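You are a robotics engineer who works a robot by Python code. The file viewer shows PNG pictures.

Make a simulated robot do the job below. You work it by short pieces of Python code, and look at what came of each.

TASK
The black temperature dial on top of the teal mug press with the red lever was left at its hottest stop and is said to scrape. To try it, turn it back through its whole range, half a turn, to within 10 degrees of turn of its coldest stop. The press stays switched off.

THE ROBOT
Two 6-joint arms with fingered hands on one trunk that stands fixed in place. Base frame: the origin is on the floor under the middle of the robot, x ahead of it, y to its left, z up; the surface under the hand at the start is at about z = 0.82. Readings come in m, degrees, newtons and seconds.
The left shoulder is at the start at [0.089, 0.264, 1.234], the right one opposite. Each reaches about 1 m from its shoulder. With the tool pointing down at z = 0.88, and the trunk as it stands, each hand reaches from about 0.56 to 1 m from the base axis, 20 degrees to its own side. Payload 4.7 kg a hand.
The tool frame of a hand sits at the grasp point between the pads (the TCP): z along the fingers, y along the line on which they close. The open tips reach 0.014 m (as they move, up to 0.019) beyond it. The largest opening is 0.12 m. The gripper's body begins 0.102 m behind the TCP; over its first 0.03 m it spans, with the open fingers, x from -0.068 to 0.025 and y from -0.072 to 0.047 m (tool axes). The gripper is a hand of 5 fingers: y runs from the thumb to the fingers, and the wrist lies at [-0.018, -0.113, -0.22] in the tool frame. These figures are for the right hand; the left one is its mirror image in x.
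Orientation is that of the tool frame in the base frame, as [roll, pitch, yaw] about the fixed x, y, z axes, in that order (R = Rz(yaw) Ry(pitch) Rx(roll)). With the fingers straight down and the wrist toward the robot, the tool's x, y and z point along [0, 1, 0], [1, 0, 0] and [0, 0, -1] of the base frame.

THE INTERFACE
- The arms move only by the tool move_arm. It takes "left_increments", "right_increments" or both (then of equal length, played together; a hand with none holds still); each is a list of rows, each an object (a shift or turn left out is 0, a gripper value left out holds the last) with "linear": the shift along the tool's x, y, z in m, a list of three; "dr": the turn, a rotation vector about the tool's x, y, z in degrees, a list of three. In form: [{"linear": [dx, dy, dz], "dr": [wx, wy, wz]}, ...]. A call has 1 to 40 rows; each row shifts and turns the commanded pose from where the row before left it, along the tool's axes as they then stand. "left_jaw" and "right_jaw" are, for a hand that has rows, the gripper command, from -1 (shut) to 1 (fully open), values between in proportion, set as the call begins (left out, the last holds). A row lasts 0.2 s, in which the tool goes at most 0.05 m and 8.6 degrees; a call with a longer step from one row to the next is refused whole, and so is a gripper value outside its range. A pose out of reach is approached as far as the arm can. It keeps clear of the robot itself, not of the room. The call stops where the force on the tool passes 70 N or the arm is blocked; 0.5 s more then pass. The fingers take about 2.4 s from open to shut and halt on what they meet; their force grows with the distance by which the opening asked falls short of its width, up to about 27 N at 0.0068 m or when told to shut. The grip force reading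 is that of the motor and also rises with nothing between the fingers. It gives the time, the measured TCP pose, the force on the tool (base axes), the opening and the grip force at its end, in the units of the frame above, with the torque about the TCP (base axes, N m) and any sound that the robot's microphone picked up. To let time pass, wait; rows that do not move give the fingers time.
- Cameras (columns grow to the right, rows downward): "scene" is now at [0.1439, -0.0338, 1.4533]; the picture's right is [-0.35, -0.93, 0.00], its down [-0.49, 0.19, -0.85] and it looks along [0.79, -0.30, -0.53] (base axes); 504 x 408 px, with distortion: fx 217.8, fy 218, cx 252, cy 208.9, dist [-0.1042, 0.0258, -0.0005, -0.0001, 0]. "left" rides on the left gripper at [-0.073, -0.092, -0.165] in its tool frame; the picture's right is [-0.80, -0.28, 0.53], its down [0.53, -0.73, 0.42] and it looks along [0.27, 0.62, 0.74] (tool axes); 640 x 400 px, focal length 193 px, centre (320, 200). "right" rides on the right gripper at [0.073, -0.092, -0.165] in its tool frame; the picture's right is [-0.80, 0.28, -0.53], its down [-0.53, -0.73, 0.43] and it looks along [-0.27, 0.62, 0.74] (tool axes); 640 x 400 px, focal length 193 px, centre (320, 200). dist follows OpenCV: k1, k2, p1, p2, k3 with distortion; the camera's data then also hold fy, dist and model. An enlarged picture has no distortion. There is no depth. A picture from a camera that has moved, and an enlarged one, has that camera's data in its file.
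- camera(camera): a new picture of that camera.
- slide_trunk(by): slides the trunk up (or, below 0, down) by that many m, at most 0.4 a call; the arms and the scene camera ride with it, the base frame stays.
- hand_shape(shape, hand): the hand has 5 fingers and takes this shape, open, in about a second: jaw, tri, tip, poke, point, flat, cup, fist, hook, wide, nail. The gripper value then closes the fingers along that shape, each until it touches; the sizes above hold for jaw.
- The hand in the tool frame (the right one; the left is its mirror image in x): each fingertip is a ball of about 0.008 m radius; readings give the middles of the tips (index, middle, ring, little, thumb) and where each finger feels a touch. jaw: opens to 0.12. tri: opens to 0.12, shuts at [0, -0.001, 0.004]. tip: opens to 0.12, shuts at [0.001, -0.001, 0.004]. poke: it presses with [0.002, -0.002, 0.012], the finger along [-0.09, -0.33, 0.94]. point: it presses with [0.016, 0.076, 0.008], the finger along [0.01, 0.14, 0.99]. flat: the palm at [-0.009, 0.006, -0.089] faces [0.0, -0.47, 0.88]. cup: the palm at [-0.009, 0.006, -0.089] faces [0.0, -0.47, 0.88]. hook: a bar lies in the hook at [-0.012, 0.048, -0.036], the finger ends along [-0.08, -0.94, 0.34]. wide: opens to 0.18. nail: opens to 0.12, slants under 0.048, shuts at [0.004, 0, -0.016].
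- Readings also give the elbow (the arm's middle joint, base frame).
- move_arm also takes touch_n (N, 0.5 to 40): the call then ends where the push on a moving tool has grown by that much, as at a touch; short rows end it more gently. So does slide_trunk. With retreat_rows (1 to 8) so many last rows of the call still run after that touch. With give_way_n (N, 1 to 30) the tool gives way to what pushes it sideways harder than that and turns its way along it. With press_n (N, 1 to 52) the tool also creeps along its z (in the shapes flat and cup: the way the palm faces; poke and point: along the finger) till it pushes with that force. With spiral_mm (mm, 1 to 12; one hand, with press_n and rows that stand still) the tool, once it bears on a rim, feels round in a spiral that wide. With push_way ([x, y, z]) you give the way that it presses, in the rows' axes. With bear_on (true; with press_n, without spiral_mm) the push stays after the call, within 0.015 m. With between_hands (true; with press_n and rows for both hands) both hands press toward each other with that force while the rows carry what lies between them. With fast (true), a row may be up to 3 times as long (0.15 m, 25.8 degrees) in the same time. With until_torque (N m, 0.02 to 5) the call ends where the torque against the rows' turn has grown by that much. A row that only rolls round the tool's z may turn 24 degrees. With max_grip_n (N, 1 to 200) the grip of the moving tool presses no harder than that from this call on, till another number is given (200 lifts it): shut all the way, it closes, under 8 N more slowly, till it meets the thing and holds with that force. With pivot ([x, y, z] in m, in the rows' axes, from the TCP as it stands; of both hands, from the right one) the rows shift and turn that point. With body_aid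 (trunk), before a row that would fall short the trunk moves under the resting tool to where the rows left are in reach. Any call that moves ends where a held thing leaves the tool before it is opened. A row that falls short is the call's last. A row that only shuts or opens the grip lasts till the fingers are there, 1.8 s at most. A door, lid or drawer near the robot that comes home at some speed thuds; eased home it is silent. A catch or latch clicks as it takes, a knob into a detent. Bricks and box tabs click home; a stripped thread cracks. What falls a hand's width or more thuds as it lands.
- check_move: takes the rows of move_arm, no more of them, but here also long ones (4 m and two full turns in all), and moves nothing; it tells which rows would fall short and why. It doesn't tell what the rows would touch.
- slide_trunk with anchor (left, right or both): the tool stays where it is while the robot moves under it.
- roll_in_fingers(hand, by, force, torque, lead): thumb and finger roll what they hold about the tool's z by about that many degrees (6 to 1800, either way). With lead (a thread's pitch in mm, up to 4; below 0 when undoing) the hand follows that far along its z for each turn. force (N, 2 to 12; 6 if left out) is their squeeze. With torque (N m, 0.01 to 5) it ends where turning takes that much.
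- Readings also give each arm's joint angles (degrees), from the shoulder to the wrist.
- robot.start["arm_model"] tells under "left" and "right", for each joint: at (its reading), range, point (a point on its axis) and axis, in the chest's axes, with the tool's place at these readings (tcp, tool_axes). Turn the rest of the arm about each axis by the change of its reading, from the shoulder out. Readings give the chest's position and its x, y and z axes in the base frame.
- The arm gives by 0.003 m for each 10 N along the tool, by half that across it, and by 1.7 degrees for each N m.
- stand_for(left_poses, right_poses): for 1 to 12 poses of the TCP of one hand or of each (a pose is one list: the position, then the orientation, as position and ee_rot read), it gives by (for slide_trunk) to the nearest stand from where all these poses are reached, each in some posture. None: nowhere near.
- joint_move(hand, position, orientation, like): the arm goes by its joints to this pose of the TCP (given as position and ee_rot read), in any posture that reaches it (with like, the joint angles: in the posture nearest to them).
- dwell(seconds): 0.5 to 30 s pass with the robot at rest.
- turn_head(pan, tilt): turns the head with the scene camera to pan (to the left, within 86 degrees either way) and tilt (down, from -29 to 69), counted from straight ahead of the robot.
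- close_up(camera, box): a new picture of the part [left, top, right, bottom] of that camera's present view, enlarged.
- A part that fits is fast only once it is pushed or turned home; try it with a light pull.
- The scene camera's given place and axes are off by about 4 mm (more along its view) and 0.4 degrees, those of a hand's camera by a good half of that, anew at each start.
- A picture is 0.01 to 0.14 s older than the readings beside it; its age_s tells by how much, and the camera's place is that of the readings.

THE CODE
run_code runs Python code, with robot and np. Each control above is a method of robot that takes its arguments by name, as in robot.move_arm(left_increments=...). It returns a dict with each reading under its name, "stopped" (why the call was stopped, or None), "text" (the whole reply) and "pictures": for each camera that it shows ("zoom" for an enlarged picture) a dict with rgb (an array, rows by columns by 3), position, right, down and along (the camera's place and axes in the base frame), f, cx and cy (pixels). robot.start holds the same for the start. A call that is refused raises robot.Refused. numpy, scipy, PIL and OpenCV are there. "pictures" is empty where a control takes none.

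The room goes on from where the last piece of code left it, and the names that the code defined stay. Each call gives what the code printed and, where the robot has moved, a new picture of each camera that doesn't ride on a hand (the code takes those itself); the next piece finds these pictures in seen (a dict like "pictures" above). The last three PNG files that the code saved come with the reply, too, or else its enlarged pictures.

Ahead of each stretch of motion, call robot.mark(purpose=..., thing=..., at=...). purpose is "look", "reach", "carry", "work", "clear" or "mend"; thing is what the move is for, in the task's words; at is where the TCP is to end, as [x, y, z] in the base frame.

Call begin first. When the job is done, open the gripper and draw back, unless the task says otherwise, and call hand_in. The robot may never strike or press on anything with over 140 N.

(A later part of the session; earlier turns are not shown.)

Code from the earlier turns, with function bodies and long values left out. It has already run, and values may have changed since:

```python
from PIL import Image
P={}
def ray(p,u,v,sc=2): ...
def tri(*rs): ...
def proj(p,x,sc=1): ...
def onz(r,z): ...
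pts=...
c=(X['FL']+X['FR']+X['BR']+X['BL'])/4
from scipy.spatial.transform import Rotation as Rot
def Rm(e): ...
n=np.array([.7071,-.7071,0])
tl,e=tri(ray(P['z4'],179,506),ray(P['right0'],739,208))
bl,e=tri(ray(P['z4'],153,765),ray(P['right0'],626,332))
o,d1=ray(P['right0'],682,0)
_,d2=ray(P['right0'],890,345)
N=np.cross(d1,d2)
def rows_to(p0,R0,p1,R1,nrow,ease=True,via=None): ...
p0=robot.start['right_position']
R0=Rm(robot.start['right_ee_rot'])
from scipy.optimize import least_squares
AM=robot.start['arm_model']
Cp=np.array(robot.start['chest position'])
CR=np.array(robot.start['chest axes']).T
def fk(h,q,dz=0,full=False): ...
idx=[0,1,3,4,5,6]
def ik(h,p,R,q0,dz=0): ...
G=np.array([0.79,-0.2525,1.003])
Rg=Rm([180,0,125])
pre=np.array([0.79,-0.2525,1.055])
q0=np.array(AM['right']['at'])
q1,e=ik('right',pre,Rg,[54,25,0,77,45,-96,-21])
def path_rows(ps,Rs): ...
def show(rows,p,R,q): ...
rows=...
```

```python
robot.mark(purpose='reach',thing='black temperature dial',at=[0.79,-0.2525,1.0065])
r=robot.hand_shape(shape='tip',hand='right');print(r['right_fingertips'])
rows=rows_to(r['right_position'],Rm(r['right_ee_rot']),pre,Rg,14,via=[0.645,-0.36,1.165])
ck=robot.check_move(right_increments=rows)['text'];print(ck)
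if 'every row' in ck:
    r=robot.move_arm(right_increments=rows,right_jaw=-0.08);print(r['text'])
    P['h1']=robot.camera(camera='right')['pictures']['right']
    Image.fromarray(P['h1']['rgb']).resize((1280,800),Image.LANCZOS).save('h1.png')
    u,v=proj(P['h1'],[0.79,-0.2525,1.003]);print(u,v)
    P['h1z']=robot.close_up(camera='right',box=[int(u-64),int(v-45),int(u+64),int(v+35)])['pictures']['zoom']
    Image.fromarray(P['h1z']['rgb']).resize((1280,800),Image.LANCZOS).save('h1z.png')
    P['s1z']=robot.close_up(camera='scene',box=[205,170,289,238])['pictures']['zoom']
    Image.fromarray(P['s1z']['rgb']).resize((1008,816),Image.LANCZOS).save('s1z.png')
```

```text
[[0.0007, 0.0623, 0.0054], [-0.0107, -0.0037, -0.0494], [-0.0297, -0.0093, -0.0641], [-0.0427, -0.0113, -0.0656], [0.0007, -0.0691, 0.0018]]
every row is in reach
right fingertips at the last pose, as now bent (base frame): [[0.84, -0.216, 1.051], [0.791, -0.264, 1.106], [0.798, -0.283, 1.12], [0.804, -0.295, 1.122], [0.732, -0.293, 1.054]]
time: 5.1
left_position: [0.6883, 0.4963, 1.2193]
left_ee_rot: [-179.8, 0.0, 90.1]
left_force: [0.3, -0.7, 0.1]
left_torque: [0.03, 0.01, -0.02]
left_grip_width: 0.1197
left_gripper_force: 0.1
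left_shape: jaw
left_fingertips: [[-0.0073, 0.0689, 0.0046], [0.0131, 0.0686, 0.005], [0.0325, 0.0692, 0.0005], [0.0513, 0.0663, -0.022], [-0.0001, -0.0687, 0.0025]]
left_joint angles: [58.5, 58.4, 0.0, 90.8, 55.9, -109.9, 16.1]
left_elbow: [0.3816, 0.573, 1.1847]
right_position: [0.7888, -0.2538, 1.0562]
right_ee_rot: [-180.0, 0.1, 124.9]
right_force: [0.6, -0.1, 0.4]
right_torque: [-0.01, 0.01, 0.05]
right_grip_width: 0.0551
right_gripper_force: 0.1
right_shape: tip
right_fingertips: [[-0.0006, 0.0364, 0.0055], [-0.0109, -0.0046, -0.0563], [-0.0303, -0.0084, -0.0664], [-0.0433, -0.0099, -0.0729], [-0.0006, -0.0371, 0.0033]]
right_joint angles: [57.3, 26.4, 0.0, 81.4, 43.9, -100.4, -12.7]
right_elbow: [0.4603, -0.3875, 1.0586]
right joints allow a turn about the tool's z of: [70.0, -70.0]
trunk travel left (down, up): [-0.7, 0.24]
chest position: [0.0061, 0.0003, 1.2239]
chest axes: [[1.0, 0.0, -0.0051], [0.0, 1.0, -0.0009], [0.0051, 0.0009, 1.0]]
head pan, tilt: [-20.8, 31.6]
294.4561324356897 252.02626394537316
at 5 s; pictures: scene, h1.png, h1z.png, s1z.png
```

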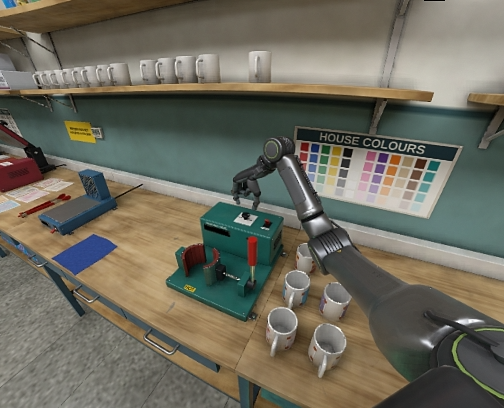

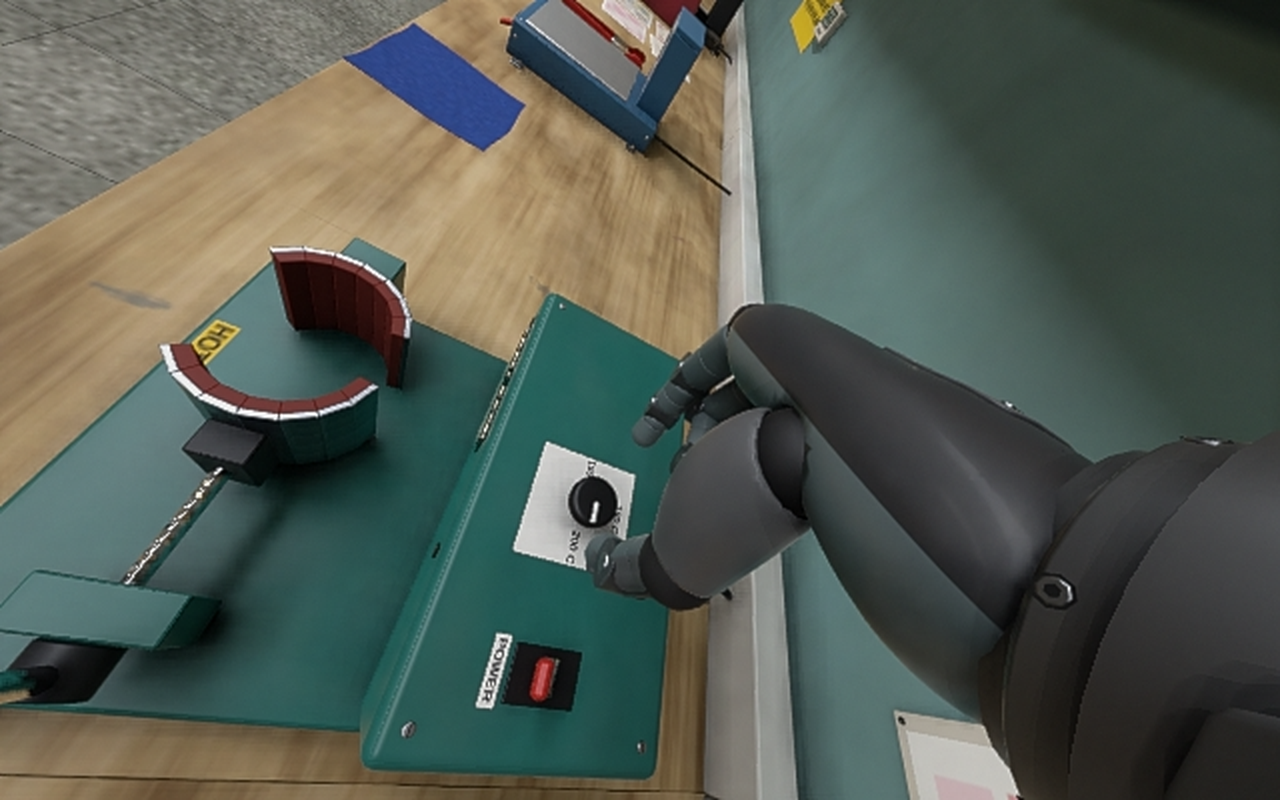

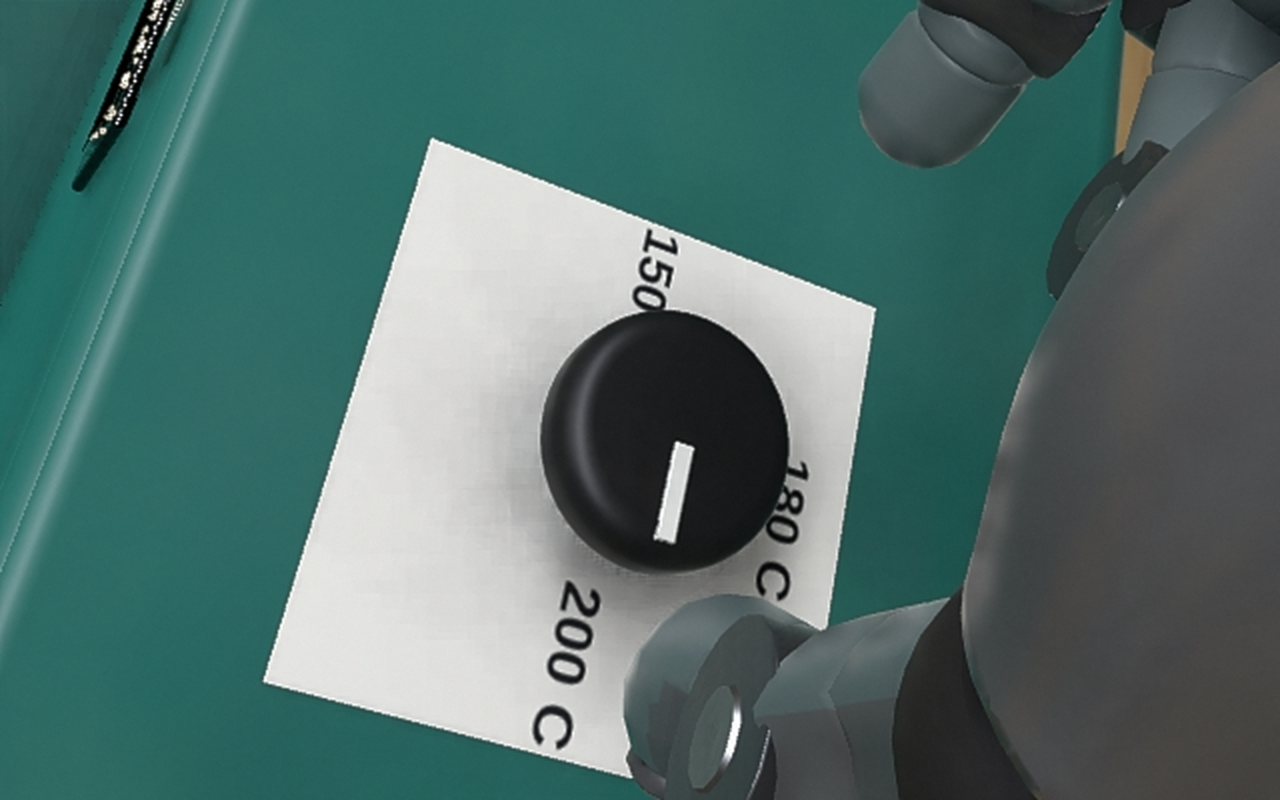

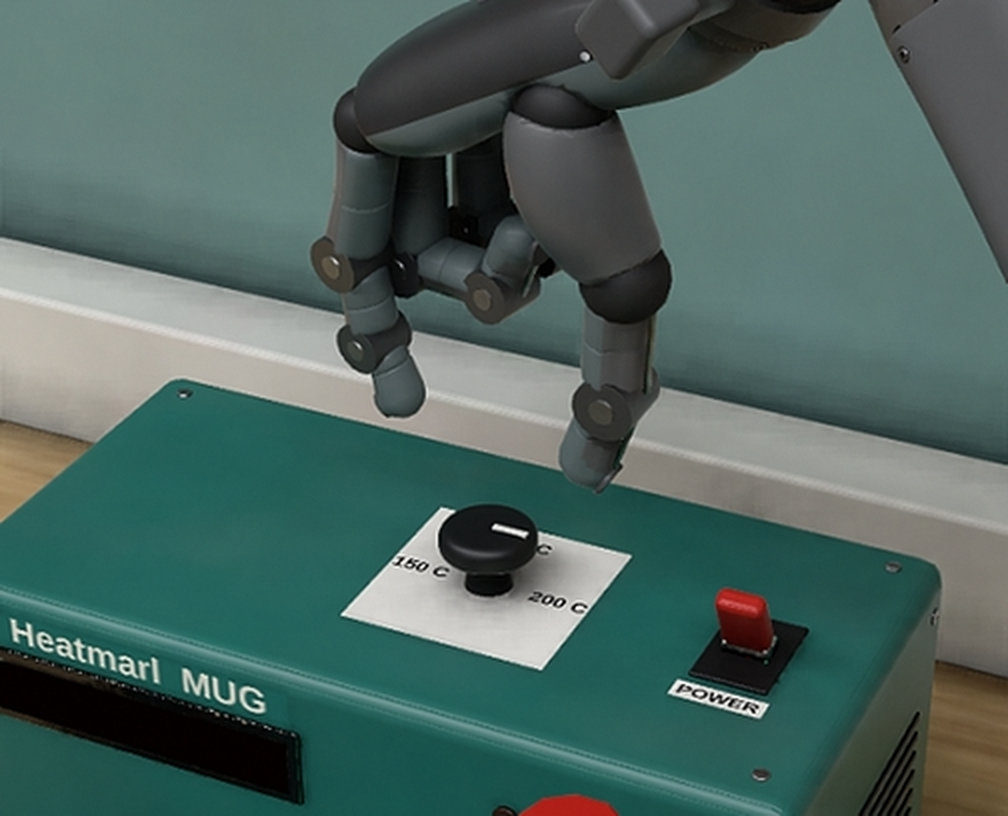

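```python
np.set_printoptions(precision=4)
pc=np.array(r['right_position']);Rc=Rm(r['right_ee_rot'])
tips=[pc+Rc@np.array(t) for t in r['right_fingertips']]
for nm in('h1z','s1z'):
    print(nm,'index',proj(P[nm],tips[0],2),'thumb',proj(P[nm],tips[4],2),P[nm]['f'],P[nm]['position'])
print(tips[0],tri(ray(P['h1z'],922,104),ray(P['s1z'],400,392)))
print(tips[4],tri(ray(P['h1z'],700,680),ray(P['s1z'],587,460)))
obs={'FL':((432,138),(341,615),(409,168)),'FR':((263,682),(543,670),(478,430)),'BL':((876,309),(441,507),(740,187)),
'pin':((685,444),(493,527),(632,244)),'pout':((664,542),(528,535),(644,289)),'ctr':((665,441),(488,539),(626,254))}
for k,(a,b,d) in obs.items():
    print(k,tri(ray(P['h1z'],*a),ray(P['s1z'],*b)),tri(ray(P['h1z'],*a),ray(P['r1'],*d)))
a=onz(ray(P['h1z'],685,444),1.008);b=onz(ray(P['h1z'],664,542),1.008);print(np.degrees(np.arctan2(*(b-a)[1::-1])))
a=onz(ray(P['h1z'],432,138),.9856);b=onz(ray(P['h1z'],263,682),.9856);print(np.degrees(np.arctan2(*(b-a)[1::-1])),np.linalg.norm(b-a))
```

```text
h1z index [937.5723  92.4138] thumb [735.5825 715.2881] 966.9 [ 0.6733 -0.2455  1.2213]
s1z index [398.0302 375.2789] thumb [594.3328 438.7111] 1296.8 [ 0.1457 -0.0321  1.4532]
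[ 0.819  -0.2335  1.0507] (array([ 0.8212, -0.2339,  1.0437]), [np.float64(0.8), np.float64(0.8)])
[ 0.7587 -0.2755  1.0529] (array([ 0.761 , -0.2731,  1.0447]), [np.float64(0.9), np.float64(0.9)])
FL (array([ 0.7936, -0.2036,  0.9841]), [np.float64(0.9), np.float64(0.9)]) (array([ 0.7942, -0.2018,  0.9824]), [np.float64(1.1), np.float64(1.1)])
FR (array([ 0.744 , -0.2532,  0.9836]), [np.float64(0.4), np.float64(0.4)]) (array([ 0.7434, -0.2521,  0.9833]), [np.float64(1.2), np.float64(1.2)])
BL (array([ 0.8454, -0.2539,  0.9817]), [np.float64(0.9), np.float64(0.9)]) (array([ 0.8406, -0.2526,  0.9872]), [np.float64(1.3), np.float64(1.3)])
pin (array([ 0.7939, -0.2548,  1.0048]), [np.float64(0.6), np.float64(0.6)]) (array([ 0.7912, -0.2536,  1.008 ]), [np.float64(1.3), np.float64(1.3)])
pout (array([ 0.785 , -0.2633,  1.0053]), [np.float64(0.6), np.float64(0.6)]) (array([ 0.7828, -0.2619,  1.0075]), [np.float64(1.3), np.float64(1.3)])
ctr (array([ 0.7941, -0.2532,  1.0005]), [np.float64(0.5), np.float64(0.5)]) (array([ 0.7922, -0.2522,  1.0022]), [np.float64(1.2), np.float64(1.2)])
-135.60061090595676
-135.07530375213997 0.0704931961870363
at 5 s; pictures: none, as the robot has not moved
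```

```python
O=[]
for k,(a,b) in pts.items(): O+=[(k,'z3',a,3),(k,'r1',b,2)]
O+=[('ctr','z3',(514,352),4),('ctr','r1',(626,254),2)]
for k,(a,b,d) in obs.items(): O+=[(k,'h1z',a,2),(k,'s1z',b,2)]
O+=[('BR','s1z',(632,555),2)]
for k,(a,b) in {'scrFR':((655,288),(791,488)),'scrBR':((714,198),(1021,469)),'scrBL':((404,122),(906,116)),'scrFL':((318,194),(687,84)),'base':((525,708),(234,697)),'lever':((571,311),(343,409))}.items():
    O+=[(k,'z1',a,1.5),(k,'r2',b,1.5)]
O+=[('scrFR','s1z',(761,774),2),('scrBR','s1z',(893,567),2),('scrBL','s1z',(184,394),2),('scrFR','h1',(408,730),1.2),('scrBR','h1',(641,746),1.2),('scrBL','h1',(562,306),1.2),('scrFR','r1',(456,756),2),('scrBR','r1',(1034,712),2)]
O+=[('tl','z4',(179,506),2),('tl','right0',(739,208),2),('bl','z4',(153,765),2),('bl','right0',(626,332),2),('bl','h1',(894,710),2)]
O+=[('ix','h1z',(922,104),6),('ix','s1z',(400,392),3),('th','h1z',(718,690),20),('th','s1z',(587,462),6)]
names=sorted({o[0] for o in O})
X0={k:tri(*[ray(P[o[1]],*o[2]) for o in O if o[0]==k])[0] for k in names}
grp={'z1':(0,0),'z3':(0,0),'z4':(0,0),'s1z':(0,1),'r1':(1,2),'r2':(1,2),'right0':(1,2),'h1':(1,3),'h1z':(1,3)}
def cam(nm,x):
    p=dict(P[nm]);g,s=grp[nm];B=np.c_[p['right'],p['down'],p['along']]
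    b=x[6*g:6*g+6]+x[12+6*s:18+6*s]
    p['position']=p['position']+B@b[:3];B=B@Rot.from_rotvec(b[3:]).as_matrix()
    p['right'],p['down'],p['along']=B.T;return p
def res(x,ts):
    Xs=dict(zip(names,x[36:].reshape(-1,3)));e=[]
    for k,nm,uv,s in O: e+=list((proj(cam(nm,x),Xs[k],2)-uv)/s)
    e+=list(x[:3]/[.0025,.0025,.004])+list(x[3:6]/np.radians(.3))+list(x[6:9]/.0017)+list(x[9:12]/np.radians(.18))
    for s in range(4): e+=list(x[12+6*s:15+6*s]/.0005)+list(x[15+6*s:18+6*s]/np.radians(.06))
    e+=list((Xs['ix']-tips[0])/ts)+list((Xs['th']-tips[4])/ts)
    e+=[(Xs[k][2]-Xs['FL'][2])/.0003 for k in('FR','BR','BL')]
    return np.array(e)
for ts in(.001,.003,.1):
    s=least_squares(res,np.r_[np.zeros(36),np.concatenate([X0[k] for k in names])],args=(ts,),x_scale=.001)
    Xs=dict(zip(names,s.x[36:].reshape(-1,3)))
    print(ts,round(s.cost,1),'ctr',Xs['ctr'],'plate',(Xs['FL']+Xs['FR']+Xs['BL']+Xs['BR'])/4,'pin',Xs['pin'],'ix',Xs['ix']-tips[0],'th',Xs['th']-tips[4]);print(s.x[:12])
```

```text
0.001 4158.8 ctr [ 0.79   -0.2526  1.0101] plate [ 0.791  -0.2524  0.9921] pin [ 0.7894 -0.2539  1.015 ] ix [ 0.0001 -0.0005 -0.0005] th [ 0.0001  0.0009 -0.0003]
[ 0.0031 -0.0007 -0.0048  0.0064 -0.0049 -0.0125  0.0001 -0.0001 -0.002   0.0036  0.0054  0.0057]
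0.003 4157.0 ctr [ 0.7903 -0.2522  1.0089] plate [ 0.7913 -0.252   0.9909] pin [ 0.7897 -0.2535  1.0138] ix [ 0.001  -0.0003 -0.0023] th [ 0.0003  0.0024 -0.0017]
[ 0.0029 -0.0003 -0.0046  0.0057 -0.0051 -0.0127 -0.0004 -0.     -0.0012  0.0035  0.005   0.0057]
0.1 4155.2 ctr [ 0.7915 -0.2519  1.0068] plate [ 0.7924 -0.2517  0.9888] pin [ 0.7909 -0.2532  1.0117] ix [ 0.0038  0.     -0.0057] th [ 0.0029  0.0025 -0.0055]
[ 0.0026  0.0001 -0.0047  0.0048 -0.0057 -0.0132 -0.0006  0.0001  0.0001  0.0035  0.0045  0.0056]
at 5 s; pictures: none, as the robot has not moved
```

```python
e=res(s.x,.1)
for i,o in enumerate(O):
    if np.linalg.norm(e[2*i:2*i+2])>4: print(o,e[2*i:2*i+2])
for ts in(.001,.003,.1):
    s=least_squares(res,np.r_[np.zeros(36),np.concatenate([X0[k] for k in names])],args=(ts,),x_scale=.001,loss='cauchy',f_scale=2)
    Xs=dict(zip(names,s.x[36:].reshape(-1,3)))
    print(ts,round(s.cost,1),'ctr',Xs['ctr'],'plate',(Xs['FL']+Xs['FR']+Xs['BL']+Xs['BR'])/4,'pin',Xs['pin'],'ix',Xs['ix']-tips[0],'th',Xs['th']-tips[4]);print(s.x[:12])
e=res(s.x,.1)
for i,o in enumerate(O):
    if np.linalg.norm(e[2*i:2*i+2])>2: print(o,e[2*i:2*i+2])
```

```text
('FL', 'r1', (409, 168), 2) [5.0927 0.8481]
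('BL', 'r1', (740, 187), 2) [4.119  2.5908]
('pin', 'r1', (632, 244), 2) [3.8967 1.2167]
('FL', 'h1z', (432, 138), 2) [-4.1656 -1.6196]
('BL', 'h1z', (876, 309), 2) [-3.478  -3.1782]
('scrBL', 'z1', (404, 122), 1.5) [-2.9541  5.0609]
('scrBL', 'r2', (906, 116), 1.5) [-49.6577  -5.0901]
('scrBL', 's1z', (184, 394), 2) [-3.9307  7.1373]
('scrBL', 'h1', (562, 306), 1.2) [63.0041 36.6655]
0.001 40.6 ctr [ 0.7924 -0.2529  1.0065] plate [ 0.7928 -0.253   0.9889] pin [ 0.7917 -0.2543  1.0116] ix [-0.0002 -0.0002 -0.0004] th [ 0.0001  0.0009 -0.0004]
[ 0.0018  0.0007 -0.0081  0.0064 -0.0027 -0.0005  0.0013 -0.0013 -0.0018 -0.0015  0.0011  0.0056]
0.003 38.9 ctr [ 0.7921 -0.2521  1.0053] plate [ 0.7926 -0.2522  0.9877] pin [ 0.7914 -0.2535  1.0103] ix [-0.0003  0.0005 -0.0019] th [ 0.0004  0.0026 -0.0026]
[ 0.0015  0.0011 -0.0076  0.0053 -0.0031 -0.0008  0.0004 -0.0013 -0.0009 -0.0018  0.0004  0.0053]
0.1 37.0 ctr [ 0.7928 -0.2515  1.0034] plate [ 0.7932 -0.2515  0.9858] pin [ 0.7921 -0.2528  1.0085] ix [ 0.0009  0.0012 -0.0043] th [ 0.0033  0.0027 -0.0075]
[ 0.0012  0.0016 -0.0076  0.0043 -0.0037 -0.0013 -0.0002 -0.0014  0.0003 -0.0017 -0.0002  0.0049]
('scrBL', 'r2', (906, 116), 1.5) [-143.0328  -29.3517]
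at 5 s; pictures: none, as the robot has not moved
```

```python
G=np.array([0.7921,-0.2520,1.0082])
robot.mark(purpose='reach',thing='black temperature dial',at=G.tolist())
rows=rows_to(pc,Rc,G,Rc,5)
r=robot.move_arm(right_increments=rows,touch_n=6)
def rep(r):
    print(r['stopped']);print('\n'.join(l for l in r['text'].split('\n') if not l.startswith(('left','chest','head','trunk'))))
rep(r)
def look(tag):
    p=robot.camera(camera='right')['pictures']['right'];u,v=proj(p,[0.792,-0.2523,1.005])
    P['h'+tag]=robot.close_up(camera='right',box=[int(u-64),int(v-40),int(u+64),int(v+40)])['pictures']['zoom']
    Image.fromarray(P['h'+tag]['rgb']).resize((1280,800),Image.LANCZOS).save('h%s.png'%tag)
    P['s'+tag]=robot.close_up(camera='scene',box=[222,192,278,237])['pictures']['zoom']
    Image.fromarray(P['s'+tag]['rgb']).resize((1008,816),Image.LANCZOS).save('s%s.png'%tag)
look('2')
```

```text
None
time: 7.5
right_position: [0.7914, -0.2517, 1.0072]
right_ee_rot: [-180.0, 0.0, 124.9]
right_force: [0.4, -0.9, 0.3]
right_torque: [-0.03, 0.01, 0.02]
right_grip_width: 0.0551
right_gripper_force: 0.0
right_shape: tip
right_fingertips: [[-0.0006, 0.0364, 0.0055], [-0.0109, -0.0046, -0.0563], [-0.0303, -0.0084, -0.0664], [-0.0433, -0.0099, -0.0729], [-0.0006, -0.0371, 0.0033]]
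right_joint angles: [53.5, 24.5, 0.0, 80.9, 41.7, -96.7, -15.0]
right_elbow: [0.4477, -0.3811, 1.0336]
right joints allow a turn about the tool's z of: [80.0, -70.0]
at 8 s; pictures: scene, h2.png, s2.png
```

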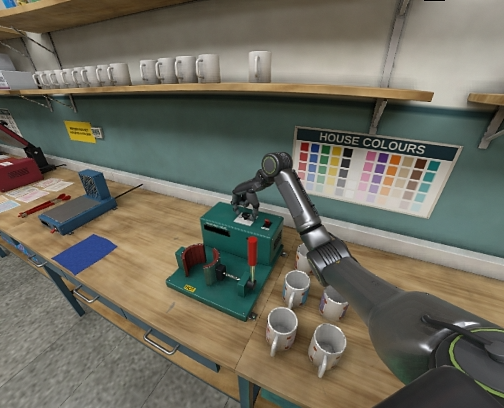

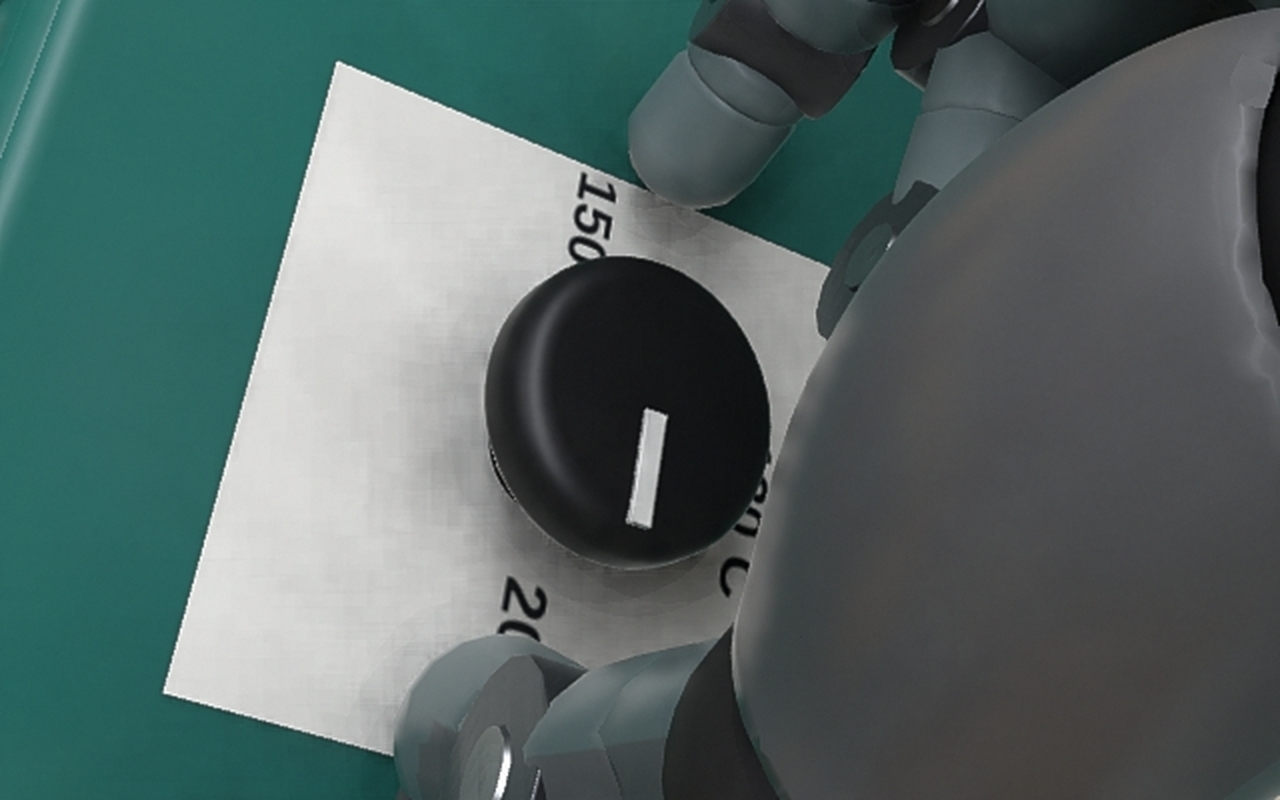

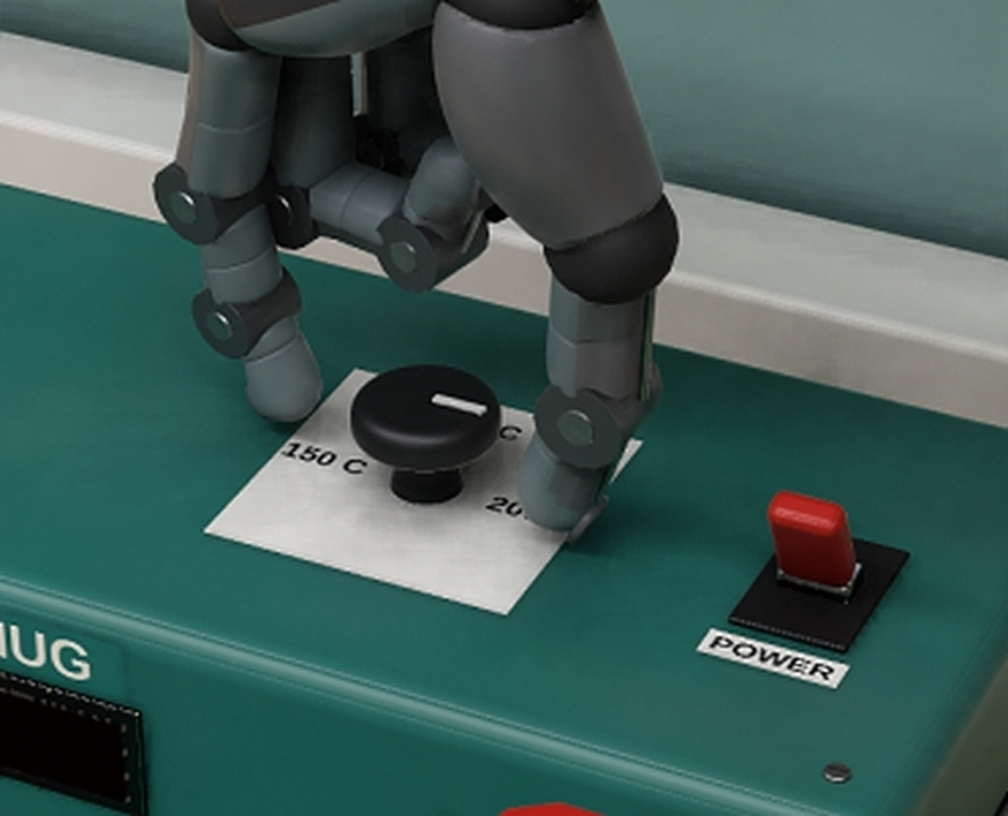

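```python
G=np.array([0.7914,-0.2517,1.0095])
robot.mark(purpose='reach',thing='black temperature dial',at=G.tolist())
r=robot.move_arm(right_increments=[{'linear':[0,0,-0.0012]},{'linear':[0,0,-0.0011]}],right_jaw=-0.37)
rep(r)
robot.mark(purpose='work',thing='black temperature dial',at=G.tolist())
r=robot.roll_in_fingers(hand='right',by=-180,force=6)
rep(r)
look('3')
```

```text
None
time: 8.6
right_position: [0.792, -0.2507, 1.0097]
right_ee_rot: [-180.0, 0.0, 124.9]
right_force: [-1.9, -1.0, -0.4]
right_torque: [-0.03, 0.03, 0.02]
right_grip_width: 0.0377
right_gripper_force: 0.1
right_shape: tip
right_fingertips: [[0.0013, 0.0205, 0.0037], [-0.0093, -0.0035, -0.0583], [-0.0306, -0.0078, -0.0671], [-0.0429, -0.0093, -0.074], [-0.0001, -0.0257, 0.0028]]
right_touch: [[0.0017, 0.0141, 0.0032], -, -, -, [0.0014, -0.018, 0.0035]]
right_joint angles: [53.7, 24.5, 0.0, 80.9, 41.8, -96.9, -14.9]
right_elbow: [0.4468, -0.3838, 1.0337]
right joints allow a turn about the tool's z of: [80.0, -70.0]
it turns too hard, or the strokes slip, at about 0.14 N m
time: 21.3
right_position: [0.7919, -0.2505, 1.0101]
right_ee_rot: [-180.0, 0.1, 124.9]
right_force: [-0.2, -0.4, 0.7]
right_mean force: [-0.82, -0.84, 0.1]
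right_torque: [0.03, 0.02, 0.01]
right_grip_width: 0.0394
right_gripper_force: 0.1
right_shape: tip
right_fingertips: [[0.0058, 0.0259, 0.0057], [-0.01, -0.0034, -0.0609], [-0.0294, -0.0074, -0.0693], [-0.0436, -0.0083, -0.0772], [-0.0036, -0.0291, 0.0032]]
right_joint angles: [53.7, 24.5, 0.0, 81.0, 41.8, -96.9, -14.9]
right_elbow: [0.4468, -0.3838, 1.0337]
heard: click, click
fingers rolled: -166.0
strokes: 5
stopped: it turns too hard, or the strokes slip, at about 0.14 N m
at 21 s; pictures: scene, h3.png, s3.png
```

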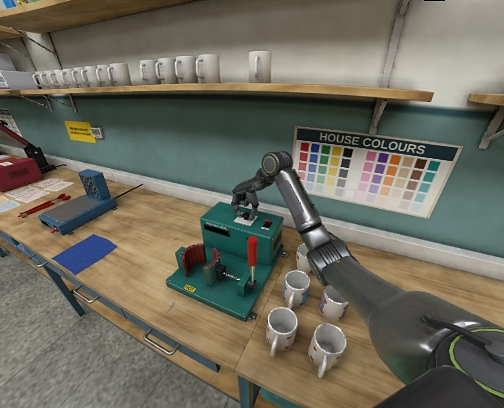

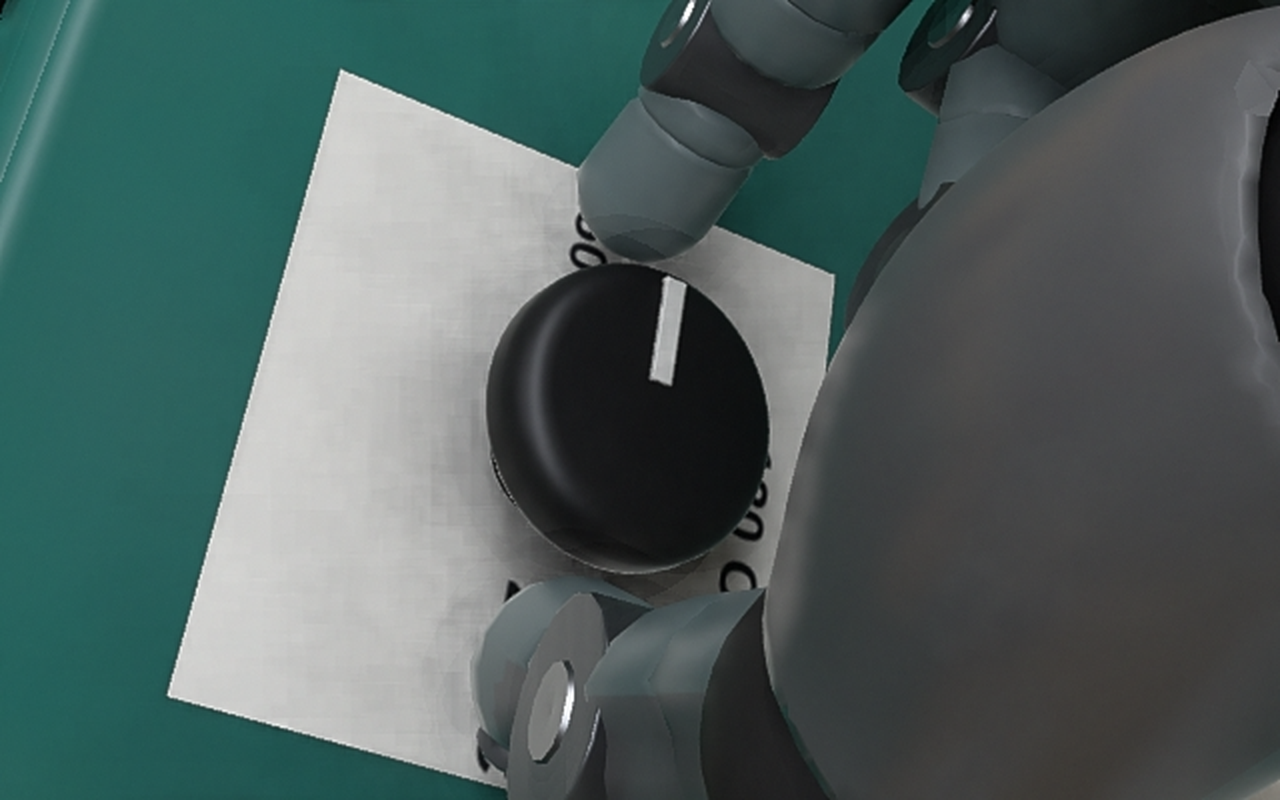

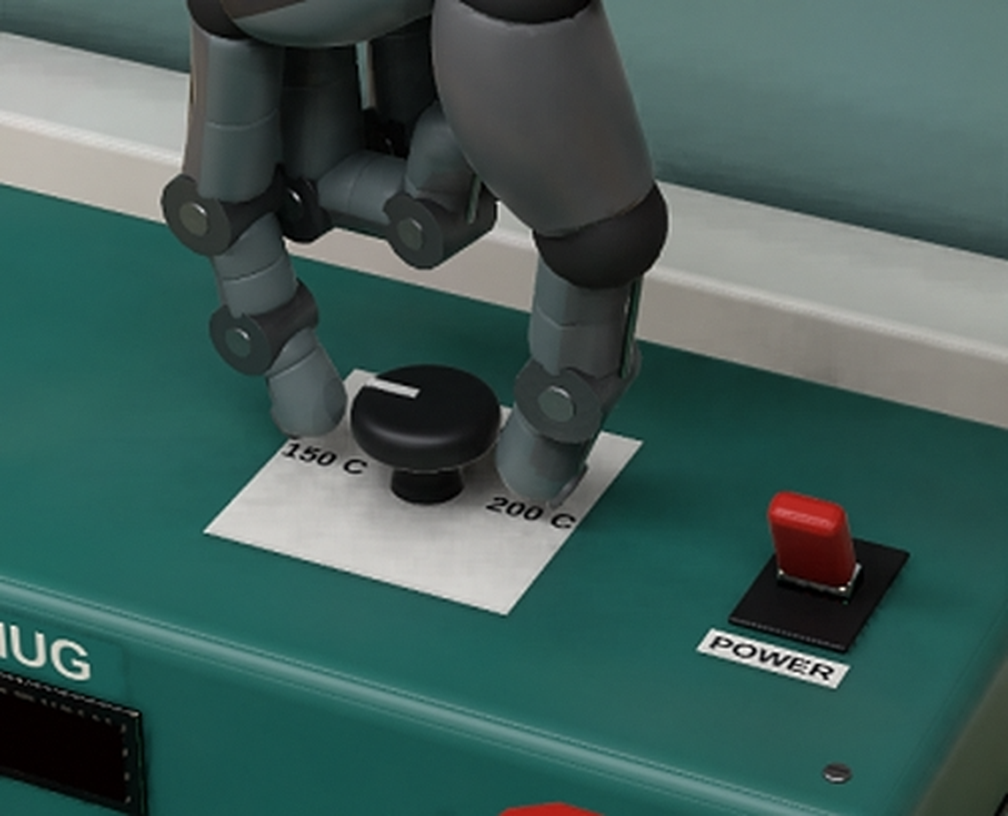

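```python
def hd(p,a,b):
    a=onz(ray(p,*a),1.009);b=onz(ray(p,*b),1.009);return np.degrees(np.arctan2(*(b-a)[1::-1]))
a0=hd(P['h2'],(656,410),(639,526));a1=hd(P['h3'],(661,383),(676,279));print(a0,a1,a1-a0)
if abs(a1-a0-180)<5:
    pc=np.array(r['right_position']);Rc=Rm(r['right_ee_rot'])
    end=np.array([0.72,-0.30,1.15])
    rows=rows_to(pc,Rc,end,Rc,9,via=pc+[0,0,0.11])
    ck=robot.check_move(right_increments=rows)['text'];print(ck)
    if 'every row' in ck:
        robot.mark(purpose='clear',thing='black temperature dial',at=end.tolist())
        r=robot.move_arm(right_increments=[{'linear':[0,0,0]}]+rows,right_jaw=0.2);rep(r)
        look('4')
        P['s5']=robot.close_up(camera='scene',box=[160,190,370,385])['pictures']['zoom']
        Image.fromarray(P['s5']['rgb']).resize((1008,816),Image.LANCZOS).save('s5.png')
```

```text
-134.96478930860852 45.39909406327787 180.3638833718864
every row is in reach
right fingertips at the last pose, as now bent (base frame): [[0.737, -0.282, 1.145], [0.723, -0.311, 1.211], [0.731, -0.328, 1.22], [0.738, -0.341, 1.227], [0.698, -0.321, 1.147]]
None
time: 24.7
right_position: [0.7197, -0.3013, 1.1498]
right_ee_rot: [179.9, 0.1, 124.9]
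right_force: [-0.8, 0.0, 0.2]
right_torque: [0.01, -0.03, 0.02]
right_grip_width: 0.0689
right_gripper_force: 0.1
right_shape: tip
right_fingertips: [[0.0001, 0.0441, 0.0043], [-0.0109, -0.0042, -0.0563], [-0.0287, -0.0084, -0.066], [-0.0432, -0.0086, -0.0735], [0.0003, -0.0446, 0.0024]]
right_joint angles: [59.4, 37.5, 0.0, 92.8, 57.5, -109.7, -2.7]
right_elbow: [0.4514, -0.4526, 1.107]
right joints allow a turn about the tool's z of: [20.0, -40.0]
at 25 s; pictures: scene, h4.png, s4.png, s5.png
```

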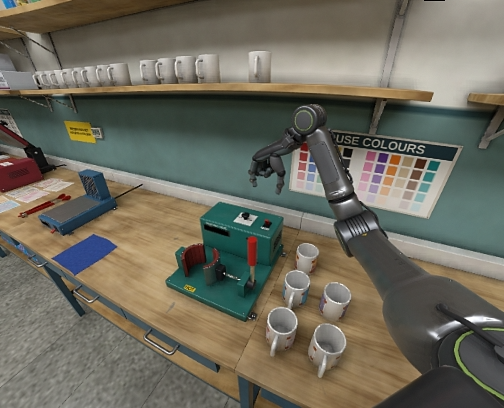

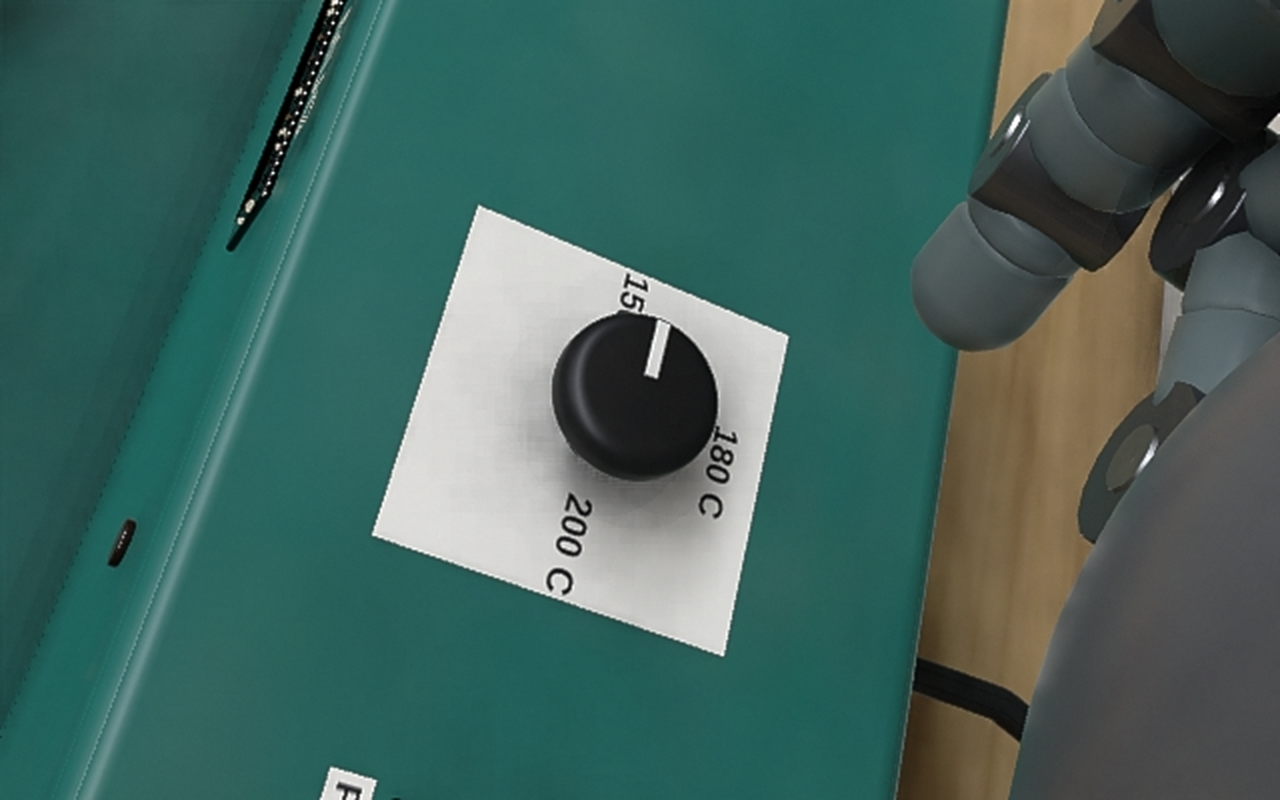

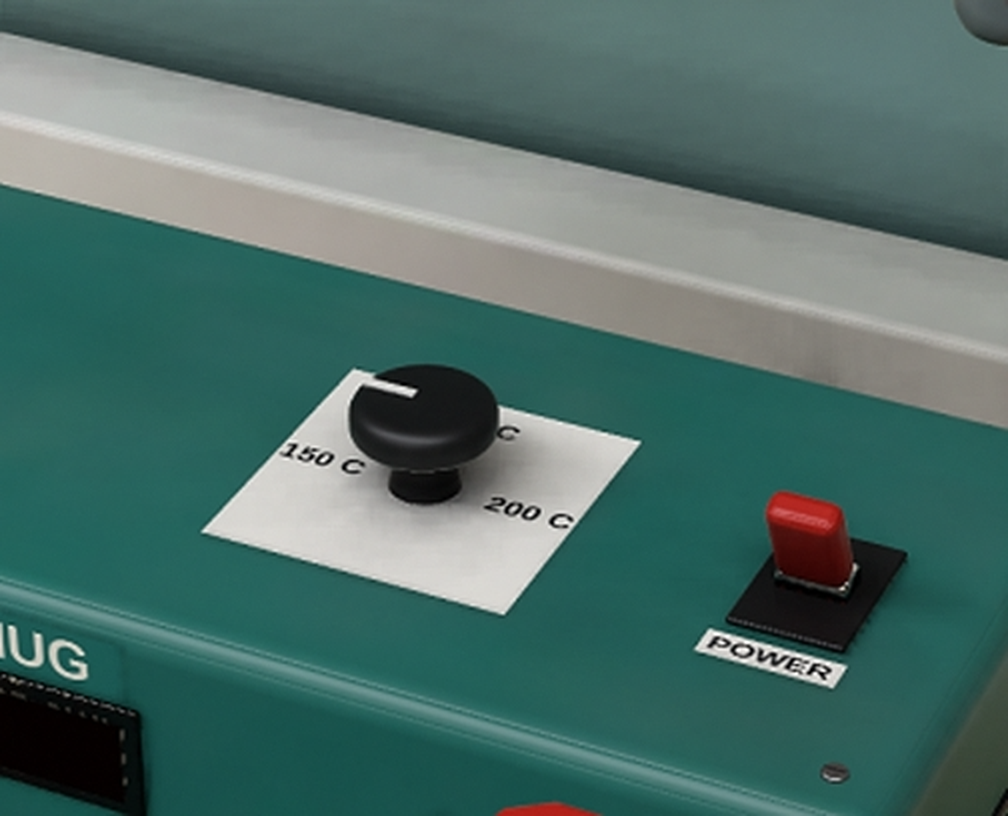

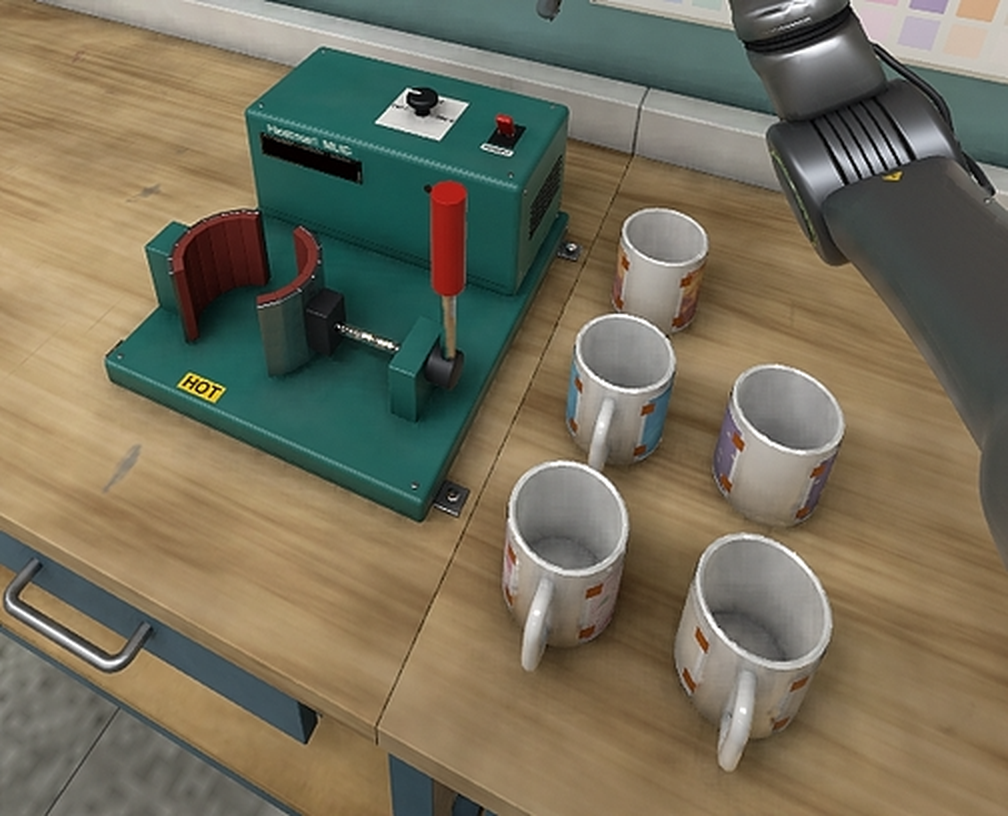

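Request:
hand_in()

```text
Handed in.
```

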